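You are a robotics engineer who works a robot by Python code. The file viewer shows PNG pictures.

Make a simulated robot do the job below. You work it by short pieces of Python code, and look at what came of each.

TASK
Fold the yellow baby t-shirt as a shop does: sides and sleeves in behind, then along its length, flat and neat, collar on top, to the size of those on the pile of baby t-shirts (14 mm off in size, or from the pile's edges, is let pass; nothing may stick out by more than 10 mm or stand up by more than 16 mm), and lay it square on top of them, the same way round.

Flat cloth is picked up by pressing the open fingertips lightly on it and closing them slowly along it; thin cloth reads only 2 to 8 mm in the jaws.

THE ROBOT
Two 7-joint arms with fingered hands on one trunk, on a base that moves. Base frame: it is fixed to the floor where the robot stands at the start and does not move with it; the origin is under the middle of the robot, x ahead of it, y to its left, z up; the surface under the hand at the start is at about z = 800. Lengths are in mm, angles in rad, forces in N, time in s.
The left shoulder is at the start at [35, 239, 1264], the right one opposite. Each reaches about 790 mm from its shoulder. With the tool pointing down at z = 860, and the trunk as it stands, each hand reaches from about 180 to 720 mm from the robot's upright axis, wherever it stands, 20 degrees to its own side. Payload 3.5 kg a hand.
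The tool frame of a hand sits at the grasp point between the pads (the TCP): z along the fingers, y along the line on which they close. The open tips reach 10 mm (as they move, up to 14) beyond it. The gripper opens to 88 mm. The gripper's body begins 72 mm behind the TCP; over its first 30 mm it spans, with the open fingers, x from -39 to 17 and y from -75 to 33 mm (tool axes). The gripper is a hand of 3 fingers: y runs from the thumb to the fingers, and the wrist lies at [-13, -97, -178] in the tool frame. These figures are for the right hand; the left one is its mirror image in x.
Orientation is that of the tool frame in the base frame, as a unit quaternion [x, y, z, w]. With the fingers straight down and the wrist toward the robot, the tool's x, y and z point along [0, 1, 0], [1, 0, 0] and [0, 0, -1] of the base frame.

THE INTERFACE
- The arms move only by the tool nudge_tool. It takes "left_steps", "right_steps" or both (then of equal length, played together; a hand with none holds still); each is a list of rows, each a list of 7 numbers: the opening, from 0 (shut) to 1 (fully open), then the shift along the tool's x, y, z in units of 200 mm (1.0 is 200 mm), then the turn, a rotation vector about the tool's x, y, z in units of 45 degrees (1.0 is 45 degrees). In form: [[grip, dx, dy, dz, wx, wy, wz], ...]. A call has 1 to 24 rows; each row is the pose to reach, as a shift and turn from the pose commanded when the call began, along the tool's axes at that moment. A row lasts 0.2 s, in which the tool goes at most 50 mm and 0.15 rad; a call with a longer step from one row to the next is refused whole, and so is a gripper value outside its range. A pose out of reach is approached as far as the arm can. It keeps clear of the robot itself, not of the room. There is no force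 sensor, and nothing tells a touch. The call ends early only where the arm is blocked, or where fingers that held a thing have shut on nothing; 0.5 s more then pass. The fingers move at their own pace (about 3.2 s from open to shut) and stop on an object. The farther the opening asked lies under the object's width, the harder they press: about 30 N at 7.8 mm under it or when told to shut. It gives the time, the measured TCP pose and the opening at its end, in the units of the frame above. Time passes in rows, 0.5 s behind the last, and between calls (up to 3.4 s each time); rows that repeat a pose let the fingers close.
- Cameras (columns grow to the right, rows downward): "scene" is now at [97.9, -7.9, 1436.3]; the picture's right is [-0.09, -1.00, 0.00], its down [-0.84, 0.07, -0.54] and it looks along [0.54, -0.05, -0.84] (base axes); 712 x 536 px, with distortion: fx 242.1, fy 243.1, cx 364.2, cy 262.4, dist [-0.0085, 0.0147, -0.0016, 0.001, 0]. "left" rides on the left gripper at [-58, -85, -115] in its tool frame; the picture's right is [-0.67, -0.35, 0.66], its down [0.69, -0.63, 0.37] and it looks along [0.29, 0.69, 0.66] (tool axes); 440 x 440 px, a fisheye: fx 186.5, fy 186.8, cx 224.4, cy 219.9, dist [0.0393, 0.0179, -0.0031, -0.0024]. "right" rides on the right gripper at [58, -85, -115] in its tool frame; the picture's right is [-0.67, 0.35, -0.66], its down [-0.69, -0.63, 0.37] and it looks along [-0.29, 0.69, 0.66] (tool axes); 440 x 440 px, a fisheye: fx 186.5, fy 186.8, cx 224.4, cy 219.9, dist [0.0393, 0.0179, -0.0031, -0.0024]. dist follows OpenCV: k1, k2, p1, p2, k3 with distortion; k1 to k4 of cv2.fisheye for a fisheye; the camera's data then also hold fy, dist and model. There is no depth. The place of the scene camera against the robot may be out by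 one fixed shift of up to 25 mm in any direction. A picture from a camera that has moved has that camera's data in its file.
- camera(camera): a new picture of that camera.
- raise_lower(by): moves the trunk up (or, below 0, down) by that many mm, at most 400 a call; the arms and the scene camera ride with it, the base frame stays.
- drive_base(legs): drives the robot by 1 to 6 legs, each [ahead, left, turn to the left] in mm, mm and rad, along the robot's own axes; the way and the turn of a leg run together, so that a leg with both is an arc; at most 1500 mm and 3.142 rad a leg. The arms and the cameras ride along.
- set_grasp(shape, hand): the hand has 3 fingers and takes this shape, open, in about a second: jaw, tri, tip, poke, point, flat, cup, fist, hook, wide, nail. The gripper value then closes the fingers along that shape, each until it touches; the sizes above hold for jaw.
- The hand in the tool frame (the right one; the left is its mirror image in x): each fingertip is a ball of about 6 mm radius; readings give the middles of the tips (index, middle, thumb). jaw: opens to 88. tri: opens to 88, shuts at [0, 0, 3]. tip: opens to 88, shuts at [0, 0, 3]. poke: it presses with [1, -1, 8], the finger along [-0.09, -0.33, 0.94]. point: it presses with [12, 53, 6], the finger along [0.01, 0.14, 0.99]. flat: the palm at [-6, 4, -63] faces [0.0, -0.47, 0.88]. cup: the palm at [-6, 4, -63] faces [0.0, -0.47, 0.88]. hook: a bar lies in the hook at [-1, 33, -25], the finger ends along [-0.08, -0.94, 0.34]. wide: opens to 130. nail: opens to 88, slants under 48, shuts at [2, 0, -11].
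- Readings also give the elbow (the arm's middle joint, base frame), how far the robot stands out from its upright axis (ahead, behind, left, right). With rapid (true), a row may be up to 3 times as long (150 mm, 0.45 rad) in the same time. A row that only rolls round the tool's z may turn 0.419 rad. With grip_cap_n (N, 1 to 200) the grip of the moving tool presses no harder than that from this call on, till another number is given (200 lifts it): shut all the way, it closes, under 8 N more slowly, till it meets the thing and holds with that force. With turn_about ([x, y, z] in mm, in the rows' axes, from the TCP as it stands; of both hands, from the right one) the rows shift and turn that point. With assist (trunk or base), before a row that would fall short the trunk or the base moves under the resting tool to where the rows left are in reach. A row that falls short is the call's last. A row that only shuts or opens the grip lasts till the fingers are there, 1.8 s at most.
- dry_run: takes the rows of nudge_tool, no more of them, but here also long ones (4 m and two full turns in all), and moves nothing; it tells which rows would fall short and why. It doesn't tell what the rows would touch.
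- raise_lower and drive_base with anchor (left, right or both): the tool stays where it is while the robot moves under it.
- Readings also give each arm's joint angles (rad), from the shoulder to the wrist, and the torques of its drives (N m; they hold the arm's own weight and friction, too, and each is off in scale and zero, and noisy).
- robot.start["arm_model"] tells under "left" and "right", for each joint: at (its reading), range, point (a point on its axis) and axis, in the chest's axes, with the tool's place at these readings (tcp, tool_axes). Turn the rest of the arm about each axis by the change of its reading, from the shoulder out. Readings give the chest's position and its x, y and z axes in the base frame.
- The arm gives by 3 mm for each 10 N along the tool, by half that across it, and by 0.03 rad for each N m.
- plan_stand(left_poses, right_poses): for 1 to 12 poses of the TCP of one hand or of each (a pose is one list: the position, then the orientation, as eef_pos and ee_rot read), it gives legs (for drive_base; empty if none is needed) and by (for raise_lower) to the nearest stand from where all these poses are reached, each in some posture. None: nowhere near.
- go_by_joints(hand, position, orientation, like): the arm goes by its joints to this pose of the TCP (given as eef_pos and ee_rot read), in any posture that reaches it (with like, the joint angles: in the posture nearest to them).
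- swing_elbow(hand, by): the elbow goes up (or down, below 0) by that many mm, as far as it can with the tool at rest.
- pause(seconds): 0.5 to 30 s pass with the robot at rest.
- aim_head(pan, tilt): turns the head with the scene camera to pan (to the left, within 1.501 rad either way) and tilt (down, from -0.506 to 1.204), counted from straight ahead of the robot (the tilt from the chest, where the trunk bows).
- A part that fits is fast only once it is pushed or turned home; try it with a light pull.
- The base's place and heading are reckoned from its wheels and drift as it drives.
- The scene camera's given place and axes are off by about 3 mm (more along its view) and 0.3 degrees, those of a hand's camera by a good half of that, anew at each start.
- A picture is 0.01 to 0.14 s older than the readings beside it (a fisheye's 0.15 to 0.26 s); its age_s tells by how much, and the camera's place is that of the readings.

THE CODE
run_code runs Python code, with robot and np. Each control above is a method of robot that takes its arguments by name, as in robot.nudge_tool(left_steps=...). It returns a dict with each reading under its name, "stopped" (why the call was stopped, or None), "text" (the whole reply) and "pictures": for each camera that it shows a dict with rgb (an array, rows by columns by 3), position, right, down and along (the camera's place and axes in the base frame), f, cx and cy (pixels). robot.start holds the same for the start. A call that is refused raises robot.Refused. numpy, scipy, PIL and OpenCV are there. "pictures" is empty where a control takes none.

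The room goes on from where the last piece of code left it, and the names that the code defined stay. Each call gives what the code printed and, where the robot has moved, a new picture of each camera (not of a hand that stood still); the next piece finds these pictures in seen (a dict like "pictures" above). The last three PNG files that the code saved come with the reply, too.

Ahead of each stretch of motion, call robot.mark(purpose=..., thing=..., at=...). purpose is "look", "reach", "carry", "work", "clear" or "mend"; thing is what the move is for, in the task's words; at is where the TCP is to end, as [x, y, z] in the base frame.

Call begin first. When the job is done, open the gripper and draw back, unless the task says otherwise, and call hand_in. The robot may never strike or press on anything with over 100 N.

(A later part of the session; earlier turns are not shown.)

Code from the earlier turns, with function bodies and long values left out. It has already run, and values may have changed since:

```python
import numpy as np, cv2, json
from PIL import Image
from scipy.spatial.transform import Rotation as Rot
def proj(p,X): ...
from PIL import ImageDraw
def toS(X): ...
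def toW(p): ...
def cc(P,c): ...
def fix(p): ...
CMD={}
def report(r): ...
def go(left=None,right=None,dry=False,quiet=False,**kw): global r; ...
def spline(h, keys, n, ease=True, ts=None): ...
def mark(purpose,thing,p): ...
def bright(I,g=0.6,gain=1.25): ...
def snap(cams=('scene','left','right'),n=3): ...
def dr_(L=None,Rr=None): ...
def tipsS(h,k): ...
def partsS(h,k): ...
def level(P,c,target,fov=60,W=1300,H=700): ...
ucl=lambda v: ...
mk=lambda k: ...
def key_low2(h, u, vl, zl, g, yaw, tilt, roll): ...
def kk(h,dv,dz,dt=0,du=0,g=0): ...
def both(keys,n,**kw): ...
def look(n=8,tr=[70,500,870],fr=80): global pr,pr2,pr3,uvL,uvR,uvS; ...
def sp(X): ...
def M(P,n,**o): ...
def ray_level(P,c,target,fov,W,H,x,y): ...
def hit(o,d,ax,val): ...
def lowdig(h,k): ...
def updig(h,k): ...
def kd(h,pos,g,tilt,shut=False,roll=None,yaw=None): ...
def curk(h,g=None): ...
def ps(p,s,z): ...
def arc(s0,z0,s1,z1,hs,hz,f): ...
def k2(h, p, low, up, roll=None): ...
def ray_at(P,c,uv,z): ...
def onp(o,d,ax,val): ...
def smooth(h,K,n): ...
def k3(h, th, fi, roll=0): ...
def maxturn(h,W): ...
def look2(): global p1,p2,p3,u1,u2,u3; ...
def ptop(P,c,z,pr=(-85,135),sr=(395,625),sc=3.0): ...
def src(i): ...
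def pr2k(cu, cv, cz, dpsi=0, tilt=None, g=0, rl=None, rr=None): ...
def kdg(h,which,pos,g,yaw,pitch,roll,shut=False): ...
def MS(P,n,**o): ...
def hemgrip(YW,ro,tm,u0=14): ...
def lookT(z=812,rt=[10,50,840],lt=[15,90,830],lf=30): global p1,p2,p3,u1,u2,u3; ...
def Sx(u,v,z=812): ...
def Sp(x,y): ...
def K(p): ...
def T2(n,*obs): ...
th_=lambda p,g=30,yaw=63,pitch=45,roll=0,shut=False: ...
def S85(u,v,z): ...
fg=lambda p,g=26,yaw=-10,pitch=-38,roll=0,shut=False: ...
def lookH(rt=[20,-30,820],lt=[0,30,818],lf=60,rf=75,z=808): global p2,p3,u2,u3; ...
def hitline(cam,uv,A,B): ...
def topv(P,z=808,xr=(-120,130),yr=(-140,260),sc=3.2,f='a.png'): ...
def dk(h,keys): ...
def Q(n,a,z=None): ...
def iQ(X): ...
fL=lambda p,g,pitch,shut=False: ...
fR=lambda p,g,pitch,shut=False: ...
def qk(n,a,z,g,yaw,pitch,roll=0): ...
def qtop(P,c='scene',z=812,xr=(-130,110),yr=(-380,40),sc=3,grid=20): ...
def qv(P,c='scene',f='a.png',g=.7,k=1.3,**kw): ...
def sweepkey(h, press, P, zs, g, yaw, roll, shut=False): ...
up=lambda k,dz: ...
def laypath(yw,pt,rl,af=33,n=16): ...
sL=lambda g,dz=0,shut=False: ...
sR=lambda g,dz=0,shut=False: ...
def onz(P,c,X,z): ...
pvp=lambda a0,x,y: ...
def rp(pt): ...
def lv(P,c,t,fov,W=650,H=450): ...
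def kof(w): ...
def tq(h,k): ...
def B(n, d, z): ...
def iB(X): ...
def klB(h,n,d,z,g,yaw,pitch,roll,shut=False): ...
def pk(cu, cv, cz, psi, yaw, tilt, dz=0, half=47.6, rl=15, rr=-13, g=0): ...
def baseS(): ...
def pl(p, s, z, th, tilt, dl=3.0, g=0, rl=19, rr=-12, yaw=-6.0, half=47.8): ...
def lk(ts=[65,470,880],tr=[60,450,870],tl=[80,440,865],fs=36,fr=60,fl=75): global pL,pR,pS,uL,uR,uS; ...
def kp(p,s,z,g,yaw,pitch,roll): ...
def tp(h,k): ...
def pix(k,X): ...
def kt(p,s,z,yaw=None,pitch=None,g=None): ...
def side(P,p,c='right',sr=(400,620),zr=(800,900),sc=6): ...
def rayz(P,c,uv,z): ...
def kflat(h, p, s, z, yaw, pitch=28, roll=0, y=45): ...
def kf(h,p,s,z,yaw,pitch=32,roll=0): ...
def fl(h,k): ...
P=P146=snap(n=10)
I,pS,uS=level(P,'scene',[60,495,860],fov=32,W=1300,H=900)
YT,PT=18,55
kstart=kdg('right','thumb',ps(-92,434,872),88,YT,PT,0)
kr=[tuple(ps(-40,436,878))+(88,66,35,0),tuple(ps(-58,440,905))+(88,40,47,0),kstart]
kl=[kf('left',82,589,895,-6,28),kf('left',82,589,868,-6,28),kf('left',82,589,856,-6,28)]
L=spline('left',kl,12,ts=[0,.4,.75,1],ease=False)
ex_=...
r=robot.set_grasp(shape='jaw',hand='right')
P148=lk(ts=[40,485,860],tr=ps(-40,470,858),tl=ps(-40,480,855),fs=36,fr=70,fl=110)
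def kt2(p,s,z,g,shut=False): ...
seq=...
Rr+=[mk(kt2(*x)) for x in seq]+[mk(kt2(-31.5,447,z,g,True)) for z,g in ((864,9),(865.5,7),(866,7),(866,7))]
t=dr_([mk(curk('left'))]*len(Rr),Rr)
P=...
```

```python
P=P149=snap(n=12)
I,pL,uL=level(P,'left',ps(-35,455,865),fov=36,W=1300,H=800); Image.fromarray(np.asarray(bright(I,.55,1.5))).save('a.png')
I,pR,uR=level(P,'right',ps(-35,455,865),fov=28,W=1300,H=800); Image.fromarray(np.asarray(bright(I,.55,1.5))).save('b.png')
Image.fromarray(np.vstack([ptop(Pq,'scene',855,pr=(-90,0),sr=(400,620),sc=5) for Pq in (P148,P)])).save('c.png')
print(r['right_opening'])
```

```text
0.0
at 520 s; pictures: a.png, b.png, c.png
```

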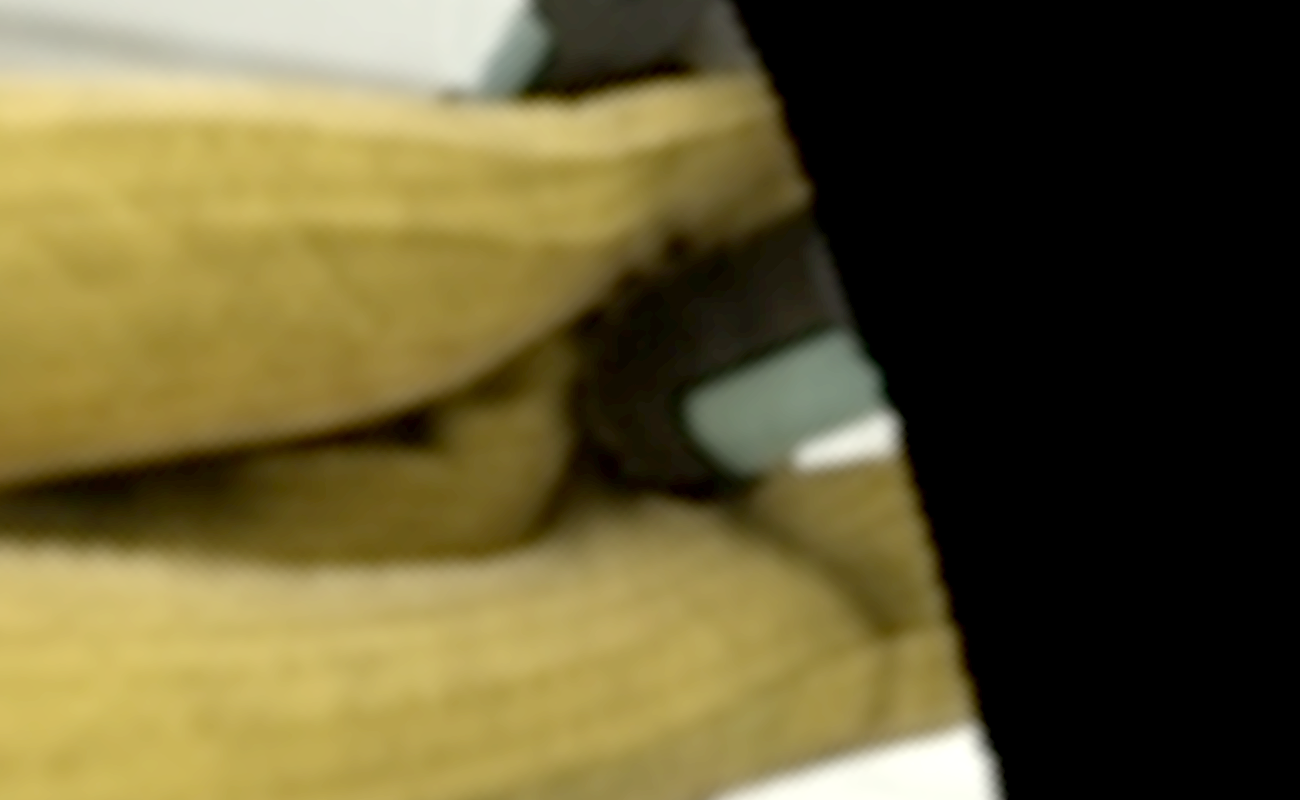

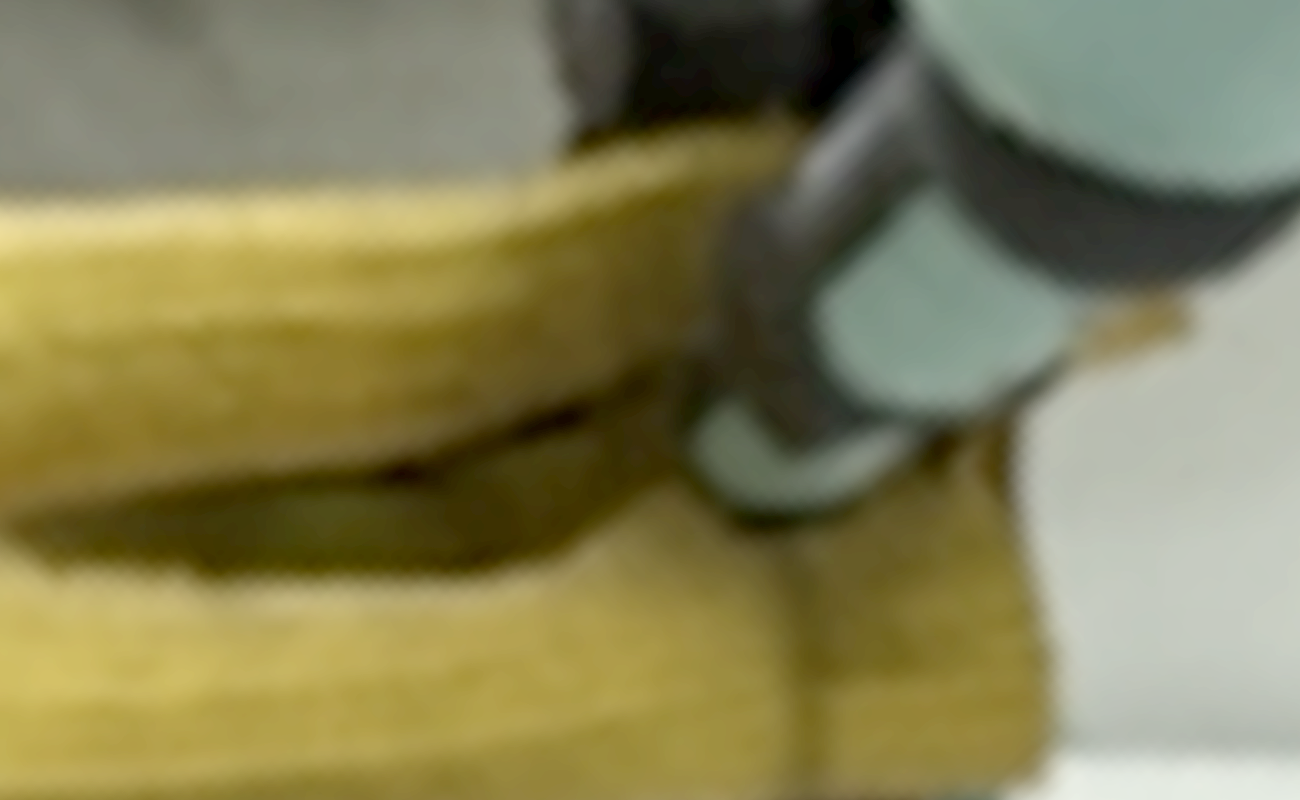

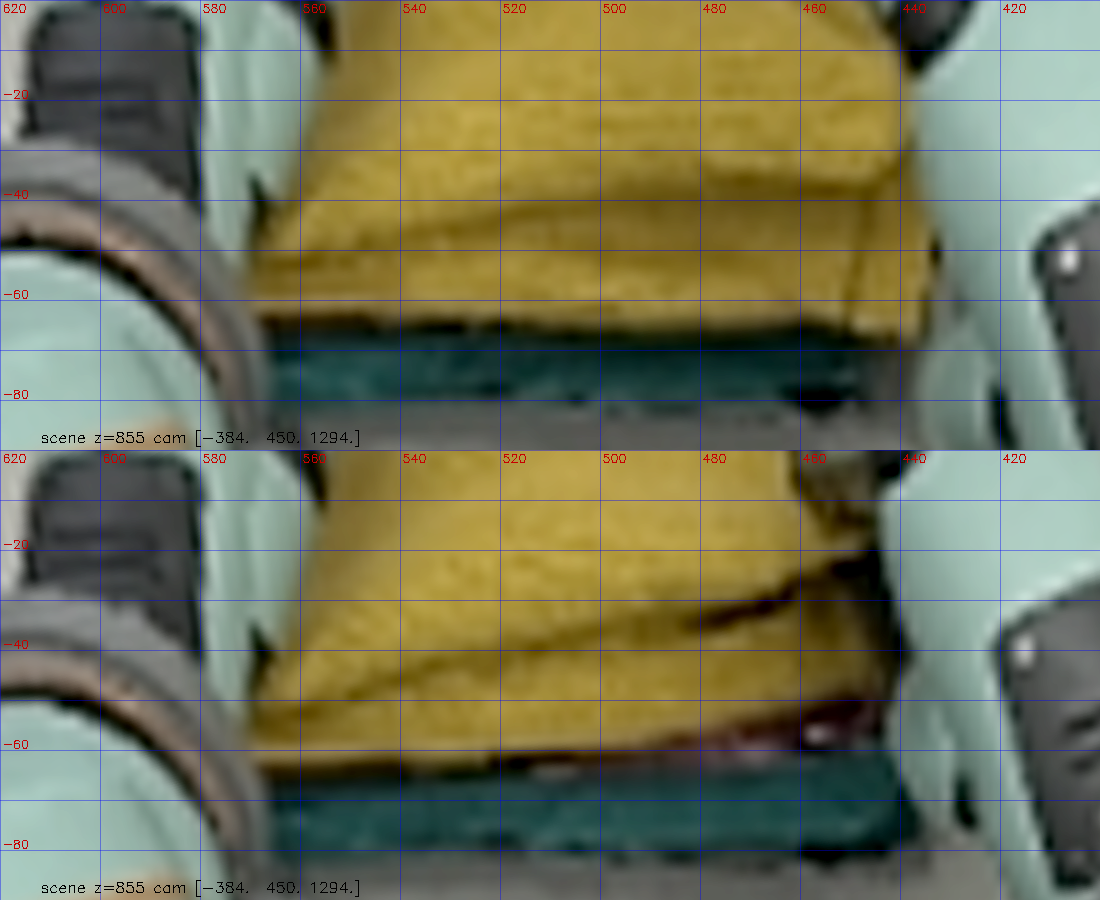

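```python
Rr=spline('right',[kt2(-45.5,446.5,866,7,True)],7)
L=spline('left',[kf('left',82,589,858,-6,28),kf('left',82,589,875,-6,28),kf('left',82,589,902,-6,28)],7,ts=[0,.35,.65,1],ease=False)
t=dr_(L,Rr); print(t)
if t.startswith('every row'):
    mark('work','draw the top half of the yellow t-shirt square over its hem',kt2(-45.5,446.5,866,7)[:3])
    go(L,Rr)
    P150=lk(ts=[40,485,860],tr=ps(-40,470,858),tl=ps(-10,490,862),fs=36,fr=70,fl=100); P=P150
    Image.fromarray(np.hstack([ptop(Pq,'scene',868) for Pq in (P146,P)])).save('a.png')
```

```text
every row is in reach
["left joints allow a turn about the tool's z of: [6.109, -0.524]", "right joints allow a turn about the tool's z of: [3.142, -2.618]"]
t 522.7 stopped None chest z 1148.4
left S [ 74.2 574.3 848.4] cmd [ 74.4 574.5 848.8] ypr [-6.1 27.7 -0.1] open 80.5 q [0.46, 0.22, -0.53, 1.88, 0.05, -1.26, 1.04]
    tips [[133.5, 559.0, 904.3], [146.4, 575.6, 905.2], [94.0, 538.0, 905.7]] tool [[-8.9, 79.7, -21.3], [9.0, 89.9, -17.0], [-34.1, 47.5, -39.7]] tq [8.64, 0.06, 3.6, 5.52, -0.1, 0.25, -0.02]
right S [  6.5 449.5 875.8] cmd [  6.8 450.  876. ] ypr [18.  54.5 -0.2] open 0.0 q [0.85, 0.79, -1.43, 2.07, 1.83, 1.45, -1.76]
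    tips [[10.9, 455.2, 877.7], [14.7, 442.0, 876.7], [4.8, 449.1, 866.1]] tool [[4.1, 5.0, 3.8], [-9.6, 3.9, 4.0], [0.2, -8.9, 4.2]] tq [9.11, 3.42, 3.45, 2.78, -0.51, -0.1, 0.02]
at 523 s; pictures: scene, right, left, b.png, c.png, a.png
```

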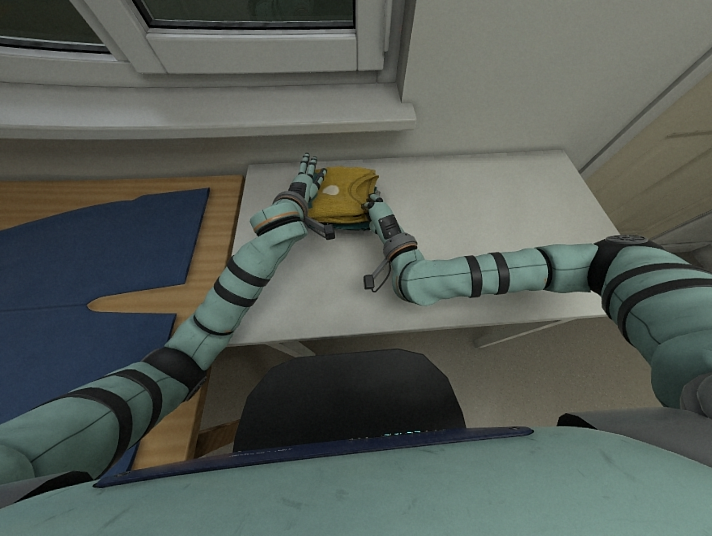

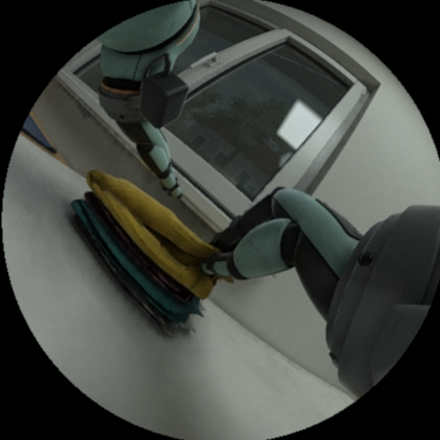

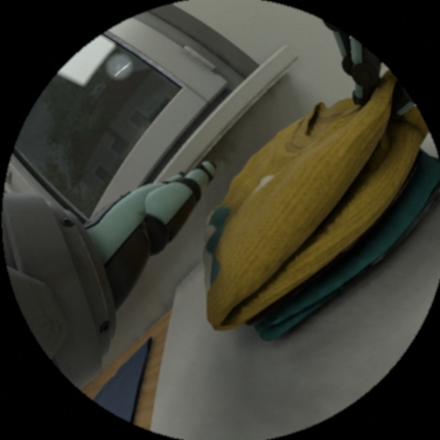

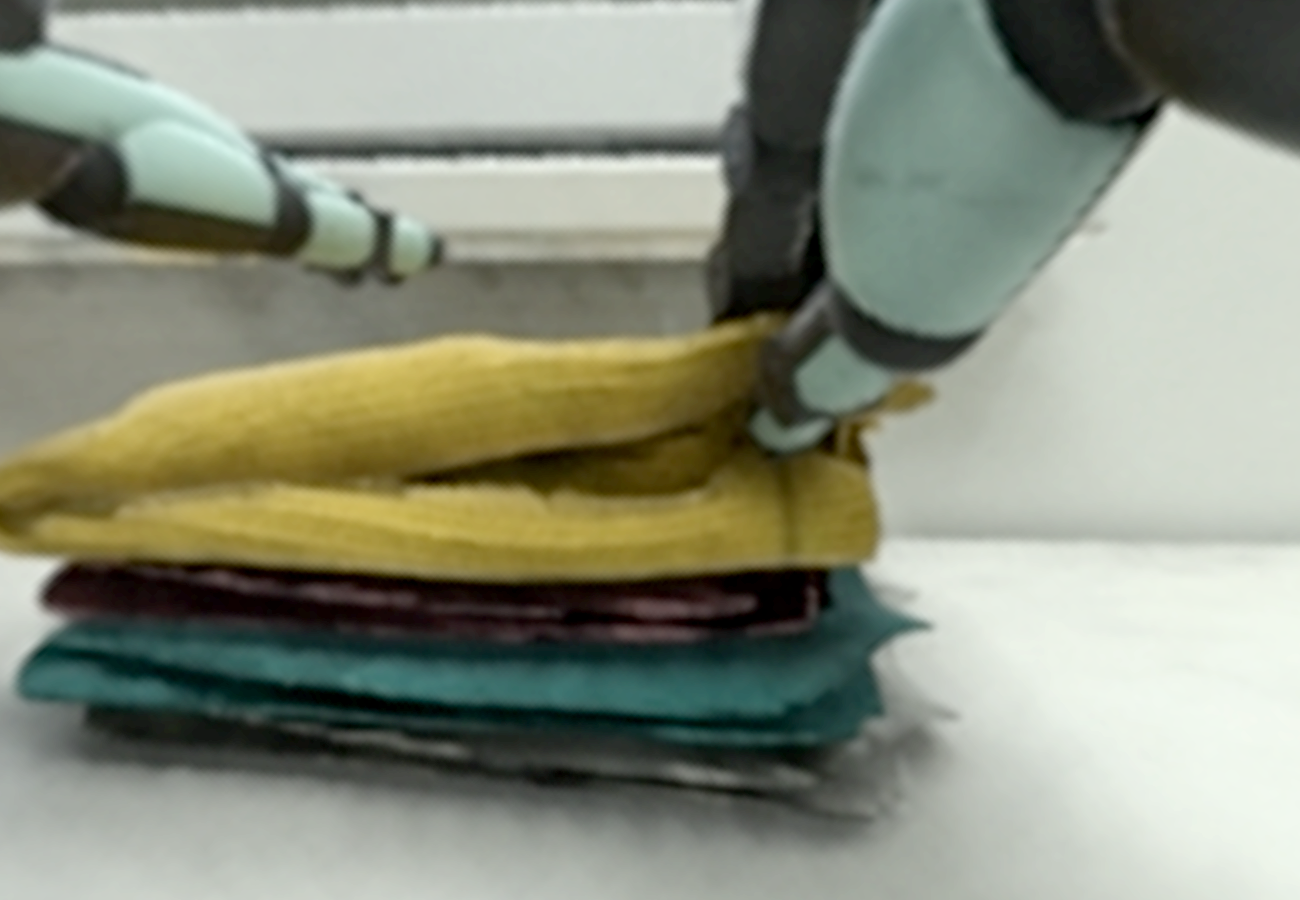

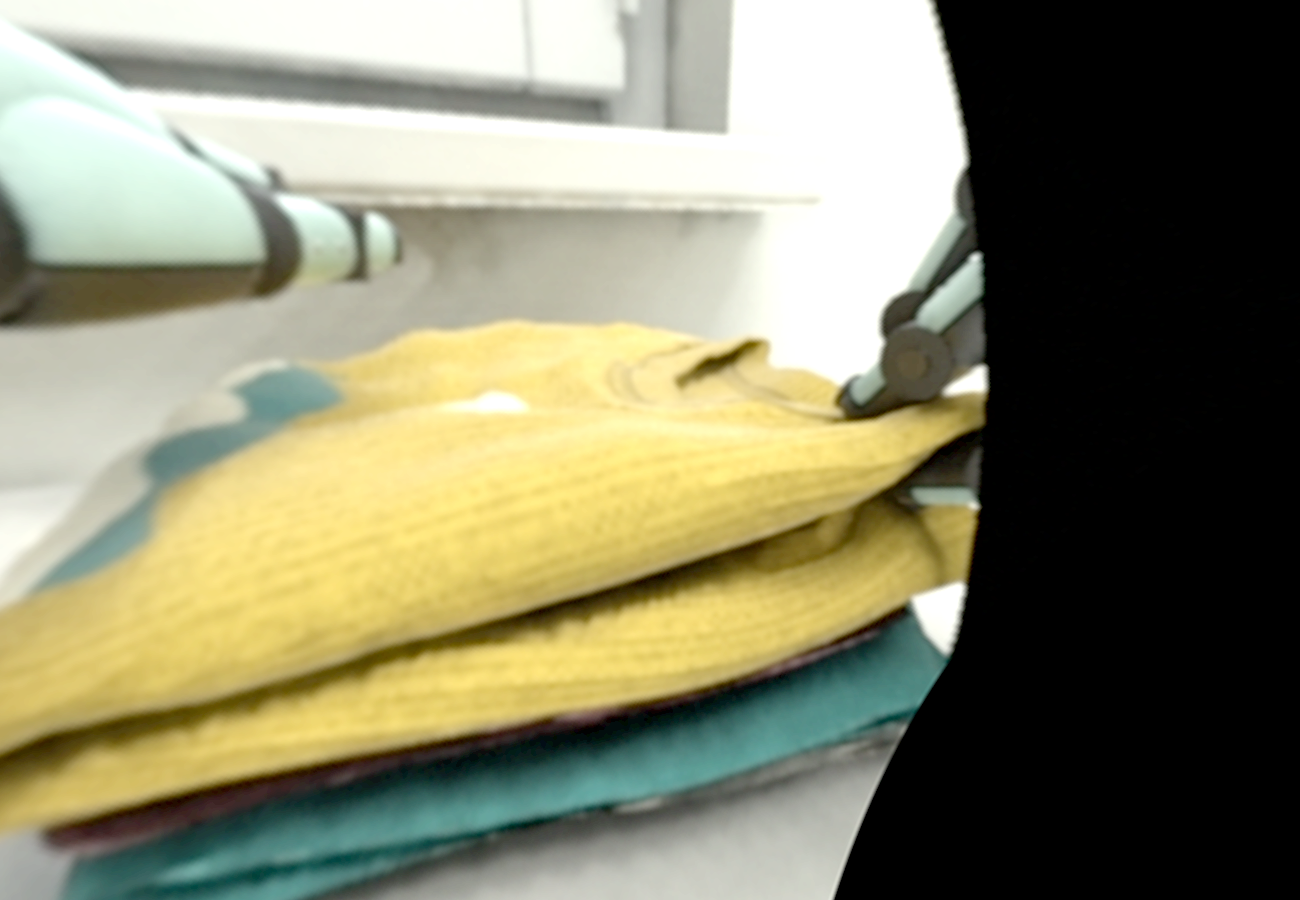

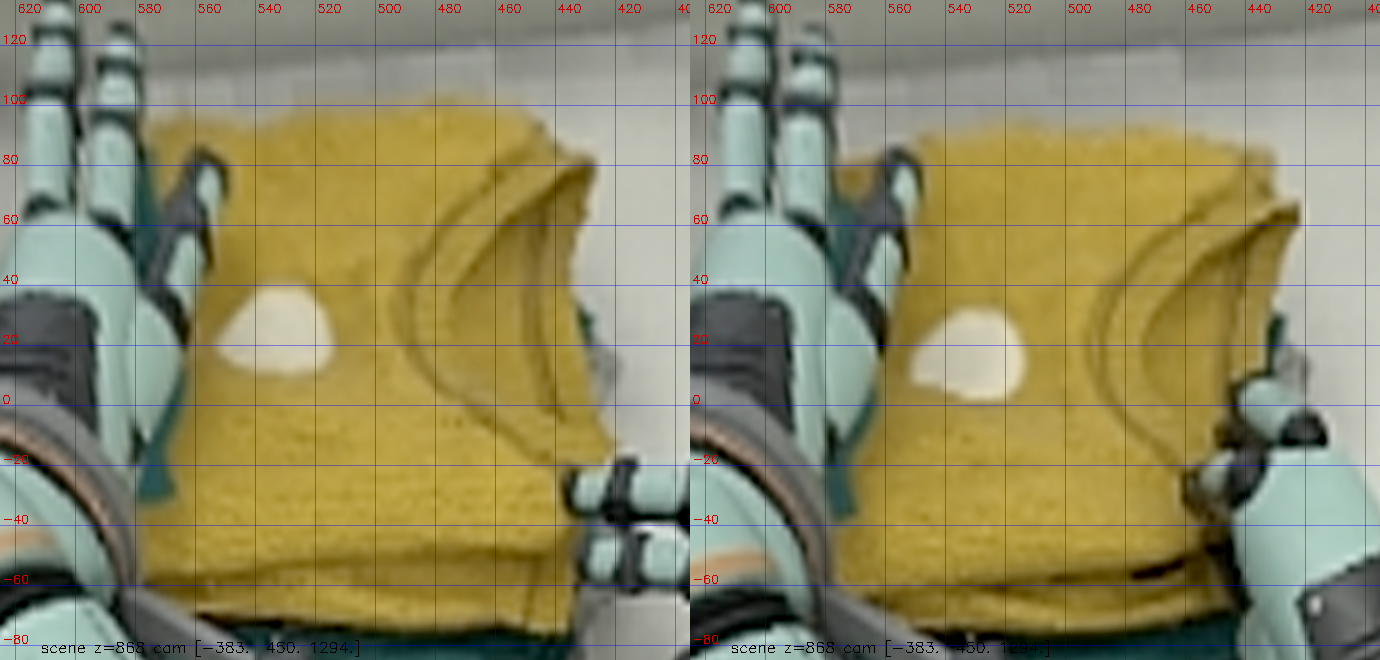

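```python
seq=[(-45.5,446.5,858,13),(-45.5,446.5,853,18),(-44.5,446.5,850,23.5),(-42,446.5,848.5,29),(-39,446.5,848.5,34),(-37,446.5,850,38),(-37,446,856,42),(-38,445,862,45),(-43,441,865,45),(-52,434,867,45),(-65,425,870,45),(-80,414,876,45),(-92,404,884,45)]
Rr=[mk(kt2(*x)) for x in seq[:9]]+[mk(kdg('right','thumb',ps(*x[:3]),x[3],y,pt,0)) for x,y,pt in zip(seq[9:],(21,27,34,41),(54,52,50,48))]
print(maxturn('right',Rr)); t=dr_([mk(curk('left'))]*len(Rr),Rr); print(t)
if t.startswith('every row'):
    mark('clear','yellow t-shirt: let go of its shoulder',kof(Rr[-1])[:3])
    go(None,Rr)
    P151=lk(ts=[55,490,860],tr=ps(-10,470,858),tl=ps(-10,490,862),fs=32,fr=55,fl=100); P=P151
    for c in P: print(c,sp(toS(cc(P,c)['position'])))
```

```text
0.1270559217109432
every row is in reach
["right joints allow a turn about the tool's z of: [4.712, -2.793]"]
t 526.3 stopped None chest z 1148.5
left S [ 74.3 574.2 848.2] cmd [ 74.4 574.5 848.8] ypr [-6.1 27.7 -0.1] open 80.5 q [0.46, 0.22, -0.53, 1.88, 0.05, -1.26, 1.04]
    tips [[133.7, 558.9, 904.1], [146.6, 575.5, 905.0], [94.1, 537.8, 905.5]] tool [[-8.9, 79.7, -21.3], [9.0, 89.9, -17.0], [-34.1, 47.5, -39.7]] tq [8.36, 0.1, 3.61, 5.96, -0.15, 0.26, 0.0]
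right S [-35.3 422.9 907.6] cmd [-34.3 423.3 907.6] ypr [41.1 47.9  0. ] open 44.2 q [1.01, 1.18, -1.54, 2.28, 1.99, 0.9, -1.34]
    tips [[-23.6, 440.1, 925.7], [-13.7, 430.0, 926.6], [-48.5, 411.0, 885.1]] tool [[5.2, 26.9, 2.8], [-8.9, 28.2, 2.8], [-0.3, -28.6, 1.9]] tq [8.42, 4.79, 3.7, 1.89, -0.39, 0.02, 0.04]
scene [-383.4  450.1 1293.6]
left [-119.2  523.1  907.9]
right [-222.7  350.7  922.8]
at 526 s; pictures: scene, right, a.png, b.png, c.png
```

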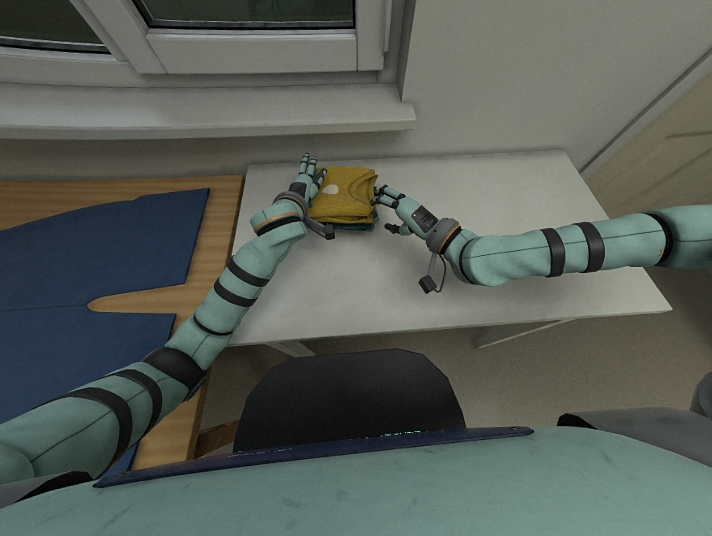

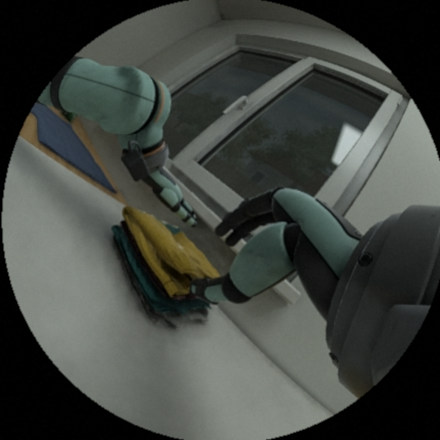

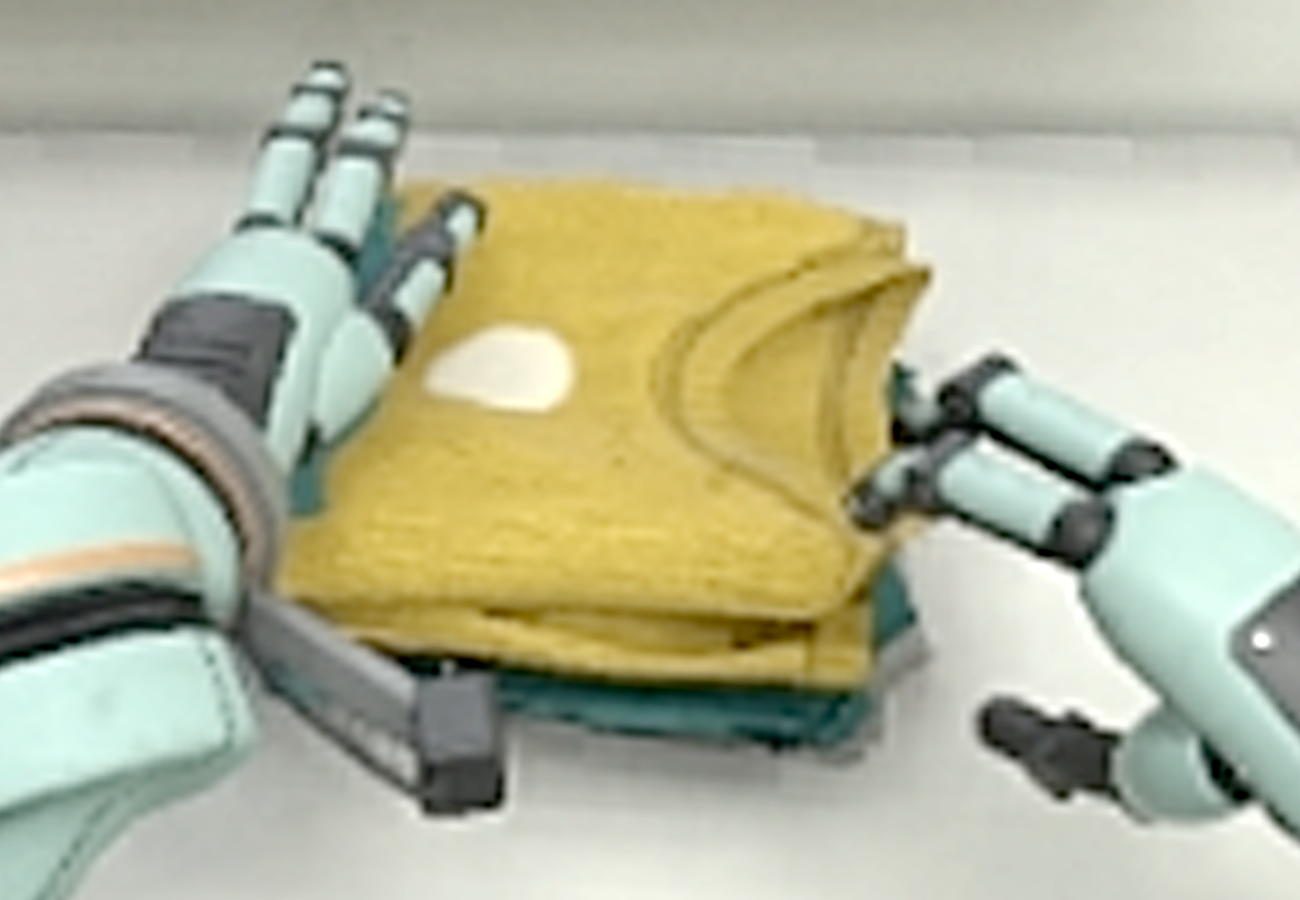

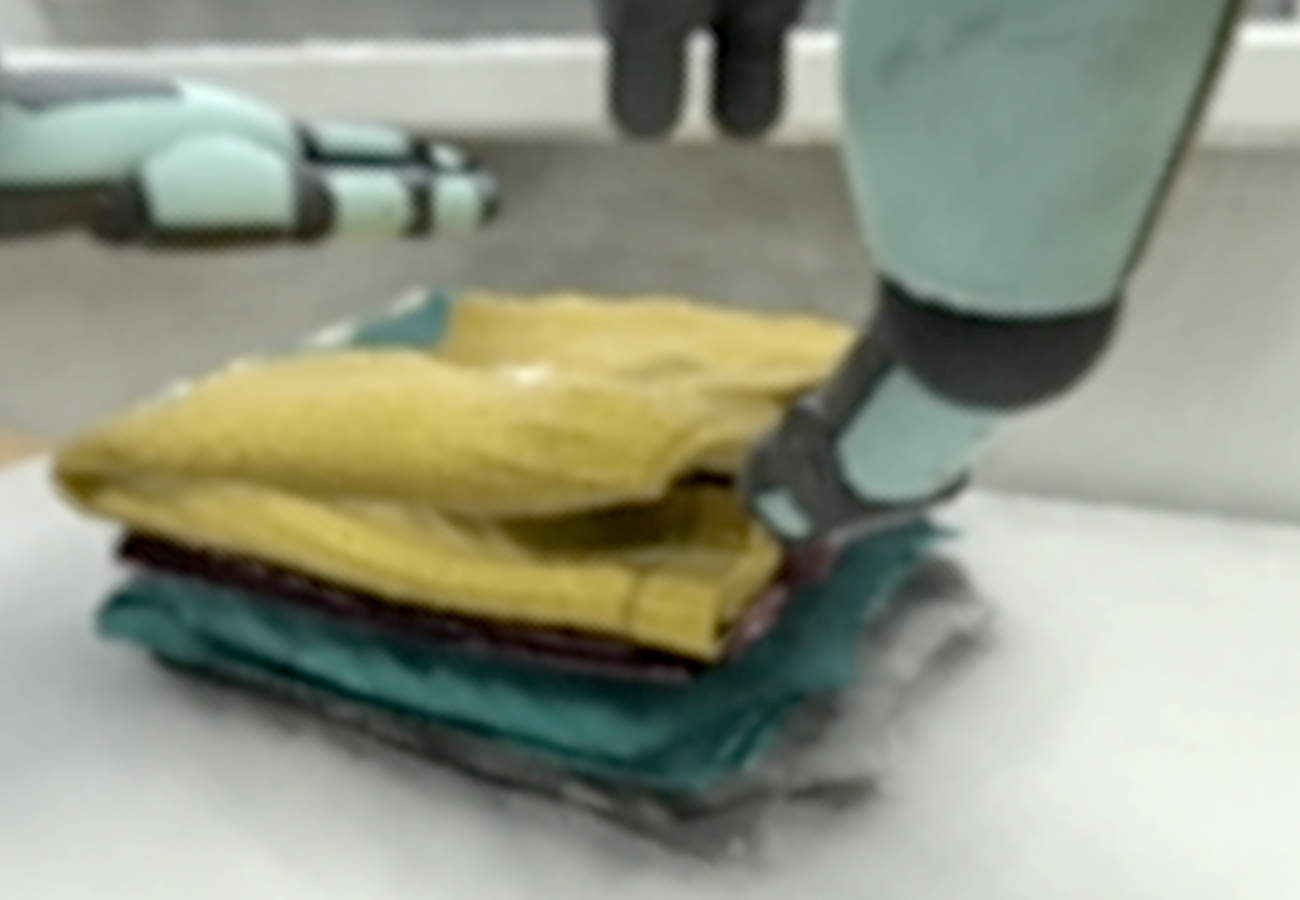

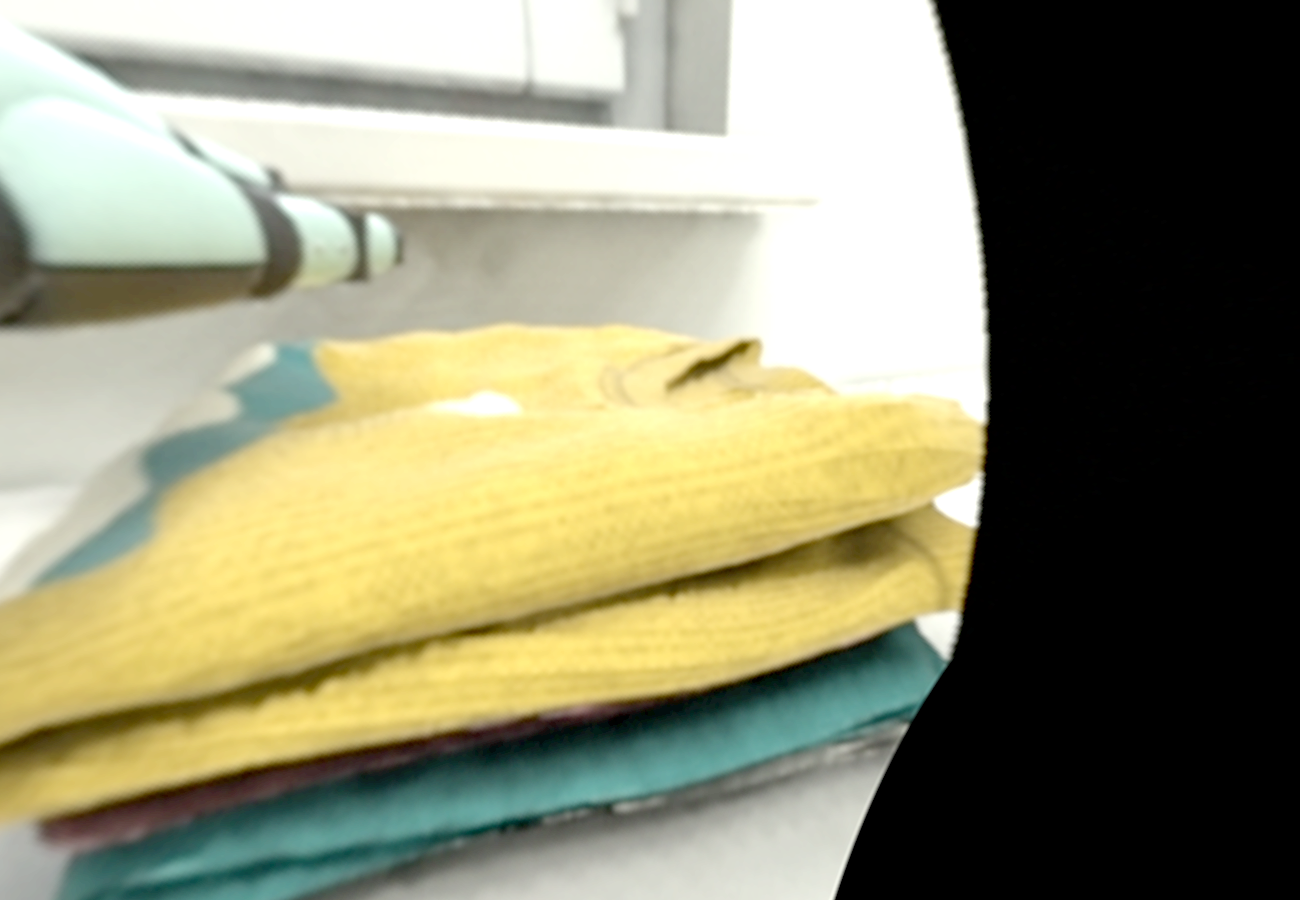

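```python
M(P,'near hem corner',scene=uS[688,865],right=uR[658,718])
M(P,'near hem corner top',scene=uS[655,868],right=uR[585,720])
M(P,'near hem seam',scene=uS[685,805],right=uR[635,630],left=uL[608,943])
M(P,'near hem seam top',scene=uS[650,810],right=uR[575,640],left=uL[575,938])
M(P,'near shoulder',scene=uS[615,825],right=uR[495,665])
M(P,'near shoulder L',scene=uS[615,825],left=uL[470,978])
M(P,'far tip',scene=uS[270,932],left=uL[343,758])
M(P,'near fold corner (right only) s at p=-55',scene=uS[600,200],right=uR[470,52])
Image.fromarray(np.hstack([ptop(P,'scene',850),ptop(P,'scene',870)])).save('a.png')
Image.fromarray(np.vstack([side(P,p_,c='left',zr=(835,900)) for p_ in (-50,-25,75)])).save('b.png')
Image.fromarray(np.vstack([side(P,p_,c='right',zr=(835,900)) for p_ in (-55,-25,75)])).save('c.png')
```

```text
near hem corner [ -3.1 437.  836.5] pile frame [-50.3 434.1 836.5] err 0.3
near hem corner top [ -2.3 437.1 849.1] pile frame [-49.5 434.3 849.1] err 0.3
near hem seam [ -6.8 451.1 841.6] pile frame [-55.5 447.8 841.6] err 3.0
near hem seam top [ -3.3 450.9 849.5] pile frame [-52.  447.9 849.5] err 2.9
near shoulder [ -0.2 448.  862.5] pile frame [-48.6 445.4 862.5] err 0.1
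near shoulder L [ -6.1 448.7 870.2] pile frame [-54.5 445.4 870.2] err 0.0
far tip [113.1 413.7 868.3] pile frame [ 67.8 423.5 868.3] err 0.1
near fold corner (right only) s at p=-55 [ 14.6 602.8 846.7] pile frame [-50.6 600.9 846.7] err 1.0
at 526 s; pictures: a.png, b.png, c.png
```

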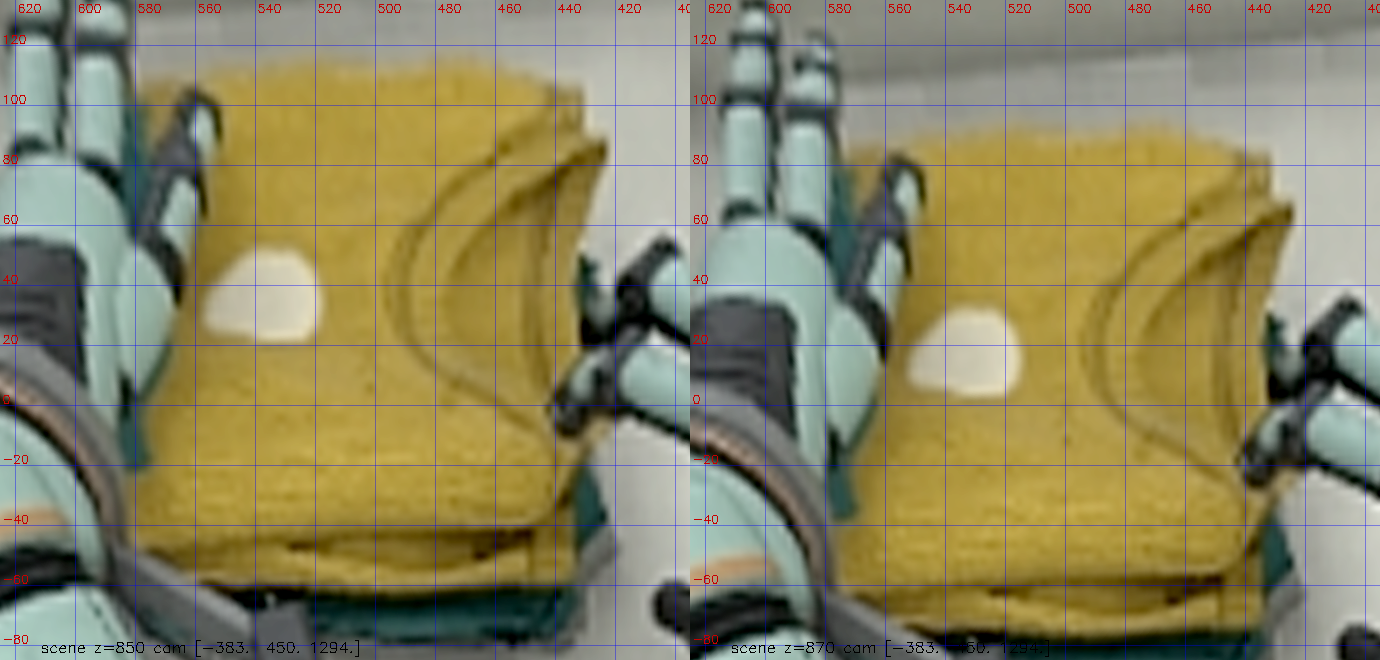

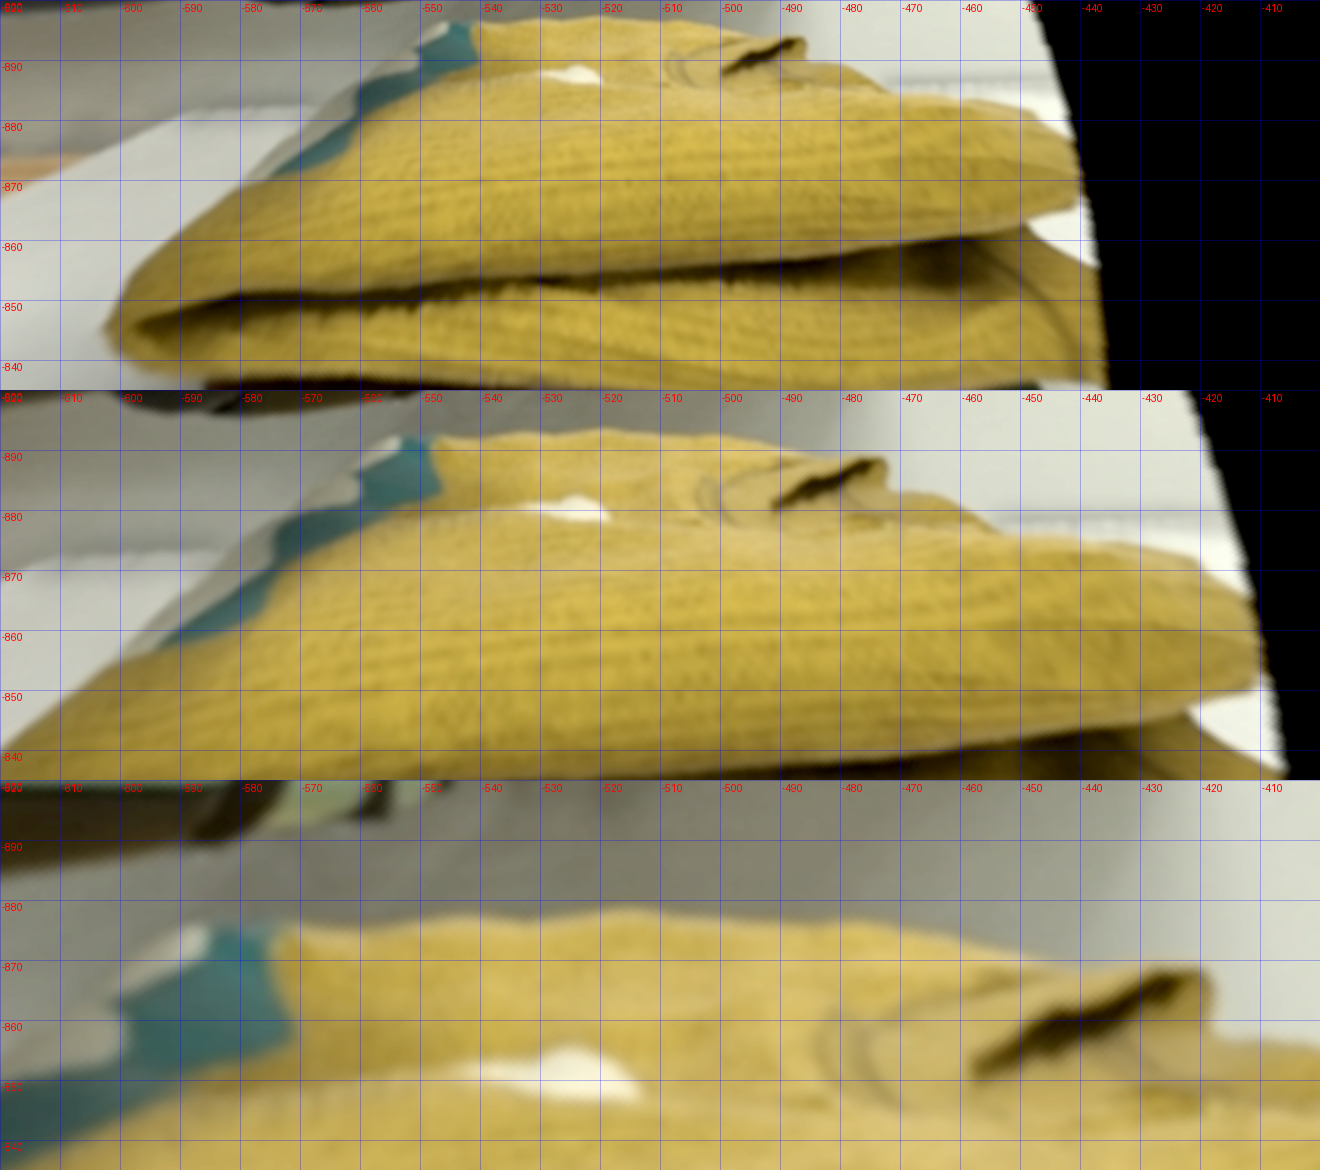

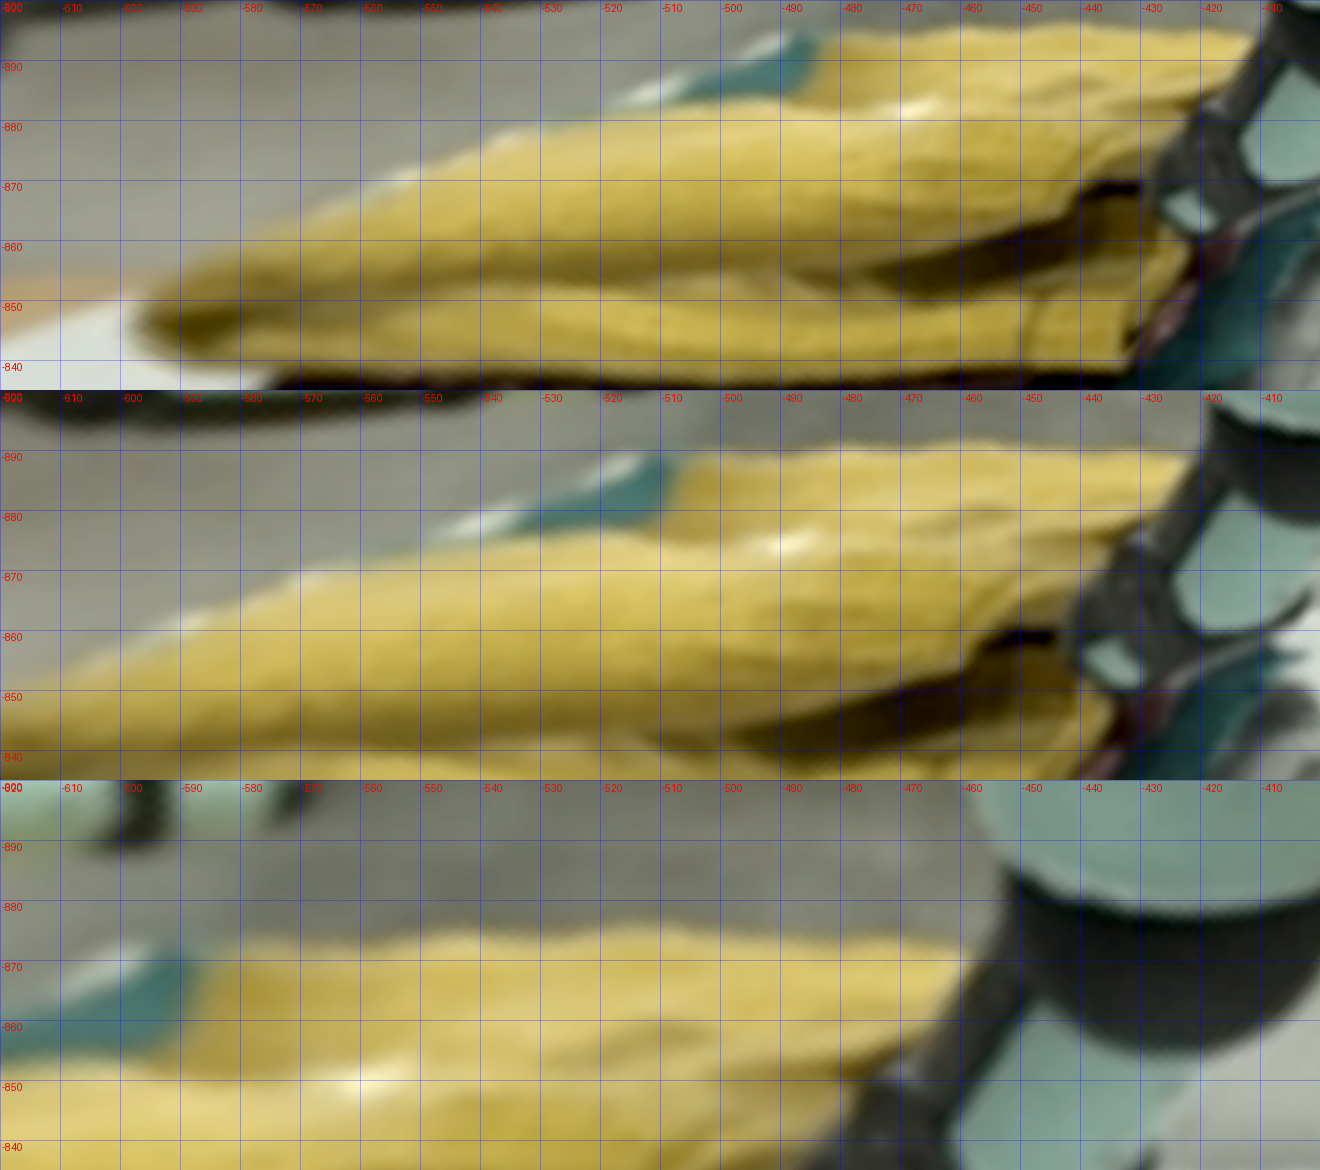

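```python
pcl=fix(cc(P151,'left')); Rl=Rot.from_quat(r['left_ee_rot']).as_matrix(); Tl=np.array(r['left_eef_pos'])
def pixl(k,X):
    w=mk(k); loc=w[1].T@(toW(X)-w[0]); return proj(pcl,(Tl+Rl@loc)[None])[0]
im=Image.fromarray(np.asarray(bright(Image.fromarray(P151['left']['rgb']).resize((1100,1100)),.7,1.4))); d=ImageDraw.Draw(im)
cands=[kp(98,485,975,88,-96,-10,0),kp(105,470,985,88,-96,0,0),kp(105,500,980,88,-96,-22,0)]
for k,c in zip(cands,('red','blue','lime')):
    q=[pixl(k,ps(p,s,858))*2.5 for p,s in ((-58,430),(25,425),(105,428),(98,515),(95,602),(20,602),(-55,602),(-58,515),(-58,430))]
    d.line([tuple(x) for x in q],fill=c,width=2)
    print(c,fl('left',k),dr_([mk(k)],[mk(curk('right'))])[:200])
im.save('a.png')
```

```text
red [[89.0, 404.0, 979.0], [108.0, 397.0, 974.0], [60.0, 434.0, 1005.0], [104.0, 470.0, 1036.0], [111.0, 550.0, 1167.0], [40.0, 548.0, 1103.0]] left hand would fall short: row 1 (row 1: the arm is stretched; short by 8.0 mm and 0.07 rad; the last pose is in reach with the trunk moved by -50.0 mm; with assist the robot looks for a place from w
blue [[96.0, 391.0, 1003.0], [115.0, 383.0, 999.0], [67.0, 425.0, 1023.0], [111.0, 466.0, 1048.0], [118.0, 567.0, 1163.0], [47.0, 555.0, 1100.0]] left hand would fall short: row 1 (row 1: the arm is stretched; short by 10.0 mm and 0.087 rad; the last pose is in reach with the trunk moved by -50.0 mm; with assist the robot looks for a place from
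lime [[96.0, 420.0, 967.0], [115.0, 414.0, 960.0], [67.0, 444.0, 999.0], [111.0, 473.0, 1037.0], [118.0, 523.0, 1181.0], [47.0, 536.0, 1118.0]] left hand would fall short: row 1 (row 1: the arm is stretched; short by 16.0 mm and 0.14 rad; the last pose is in reach with the trunk moved by -100.0 mm; with assist the robot looks for a place from
at 526 s; pictures: scene, a.png
```

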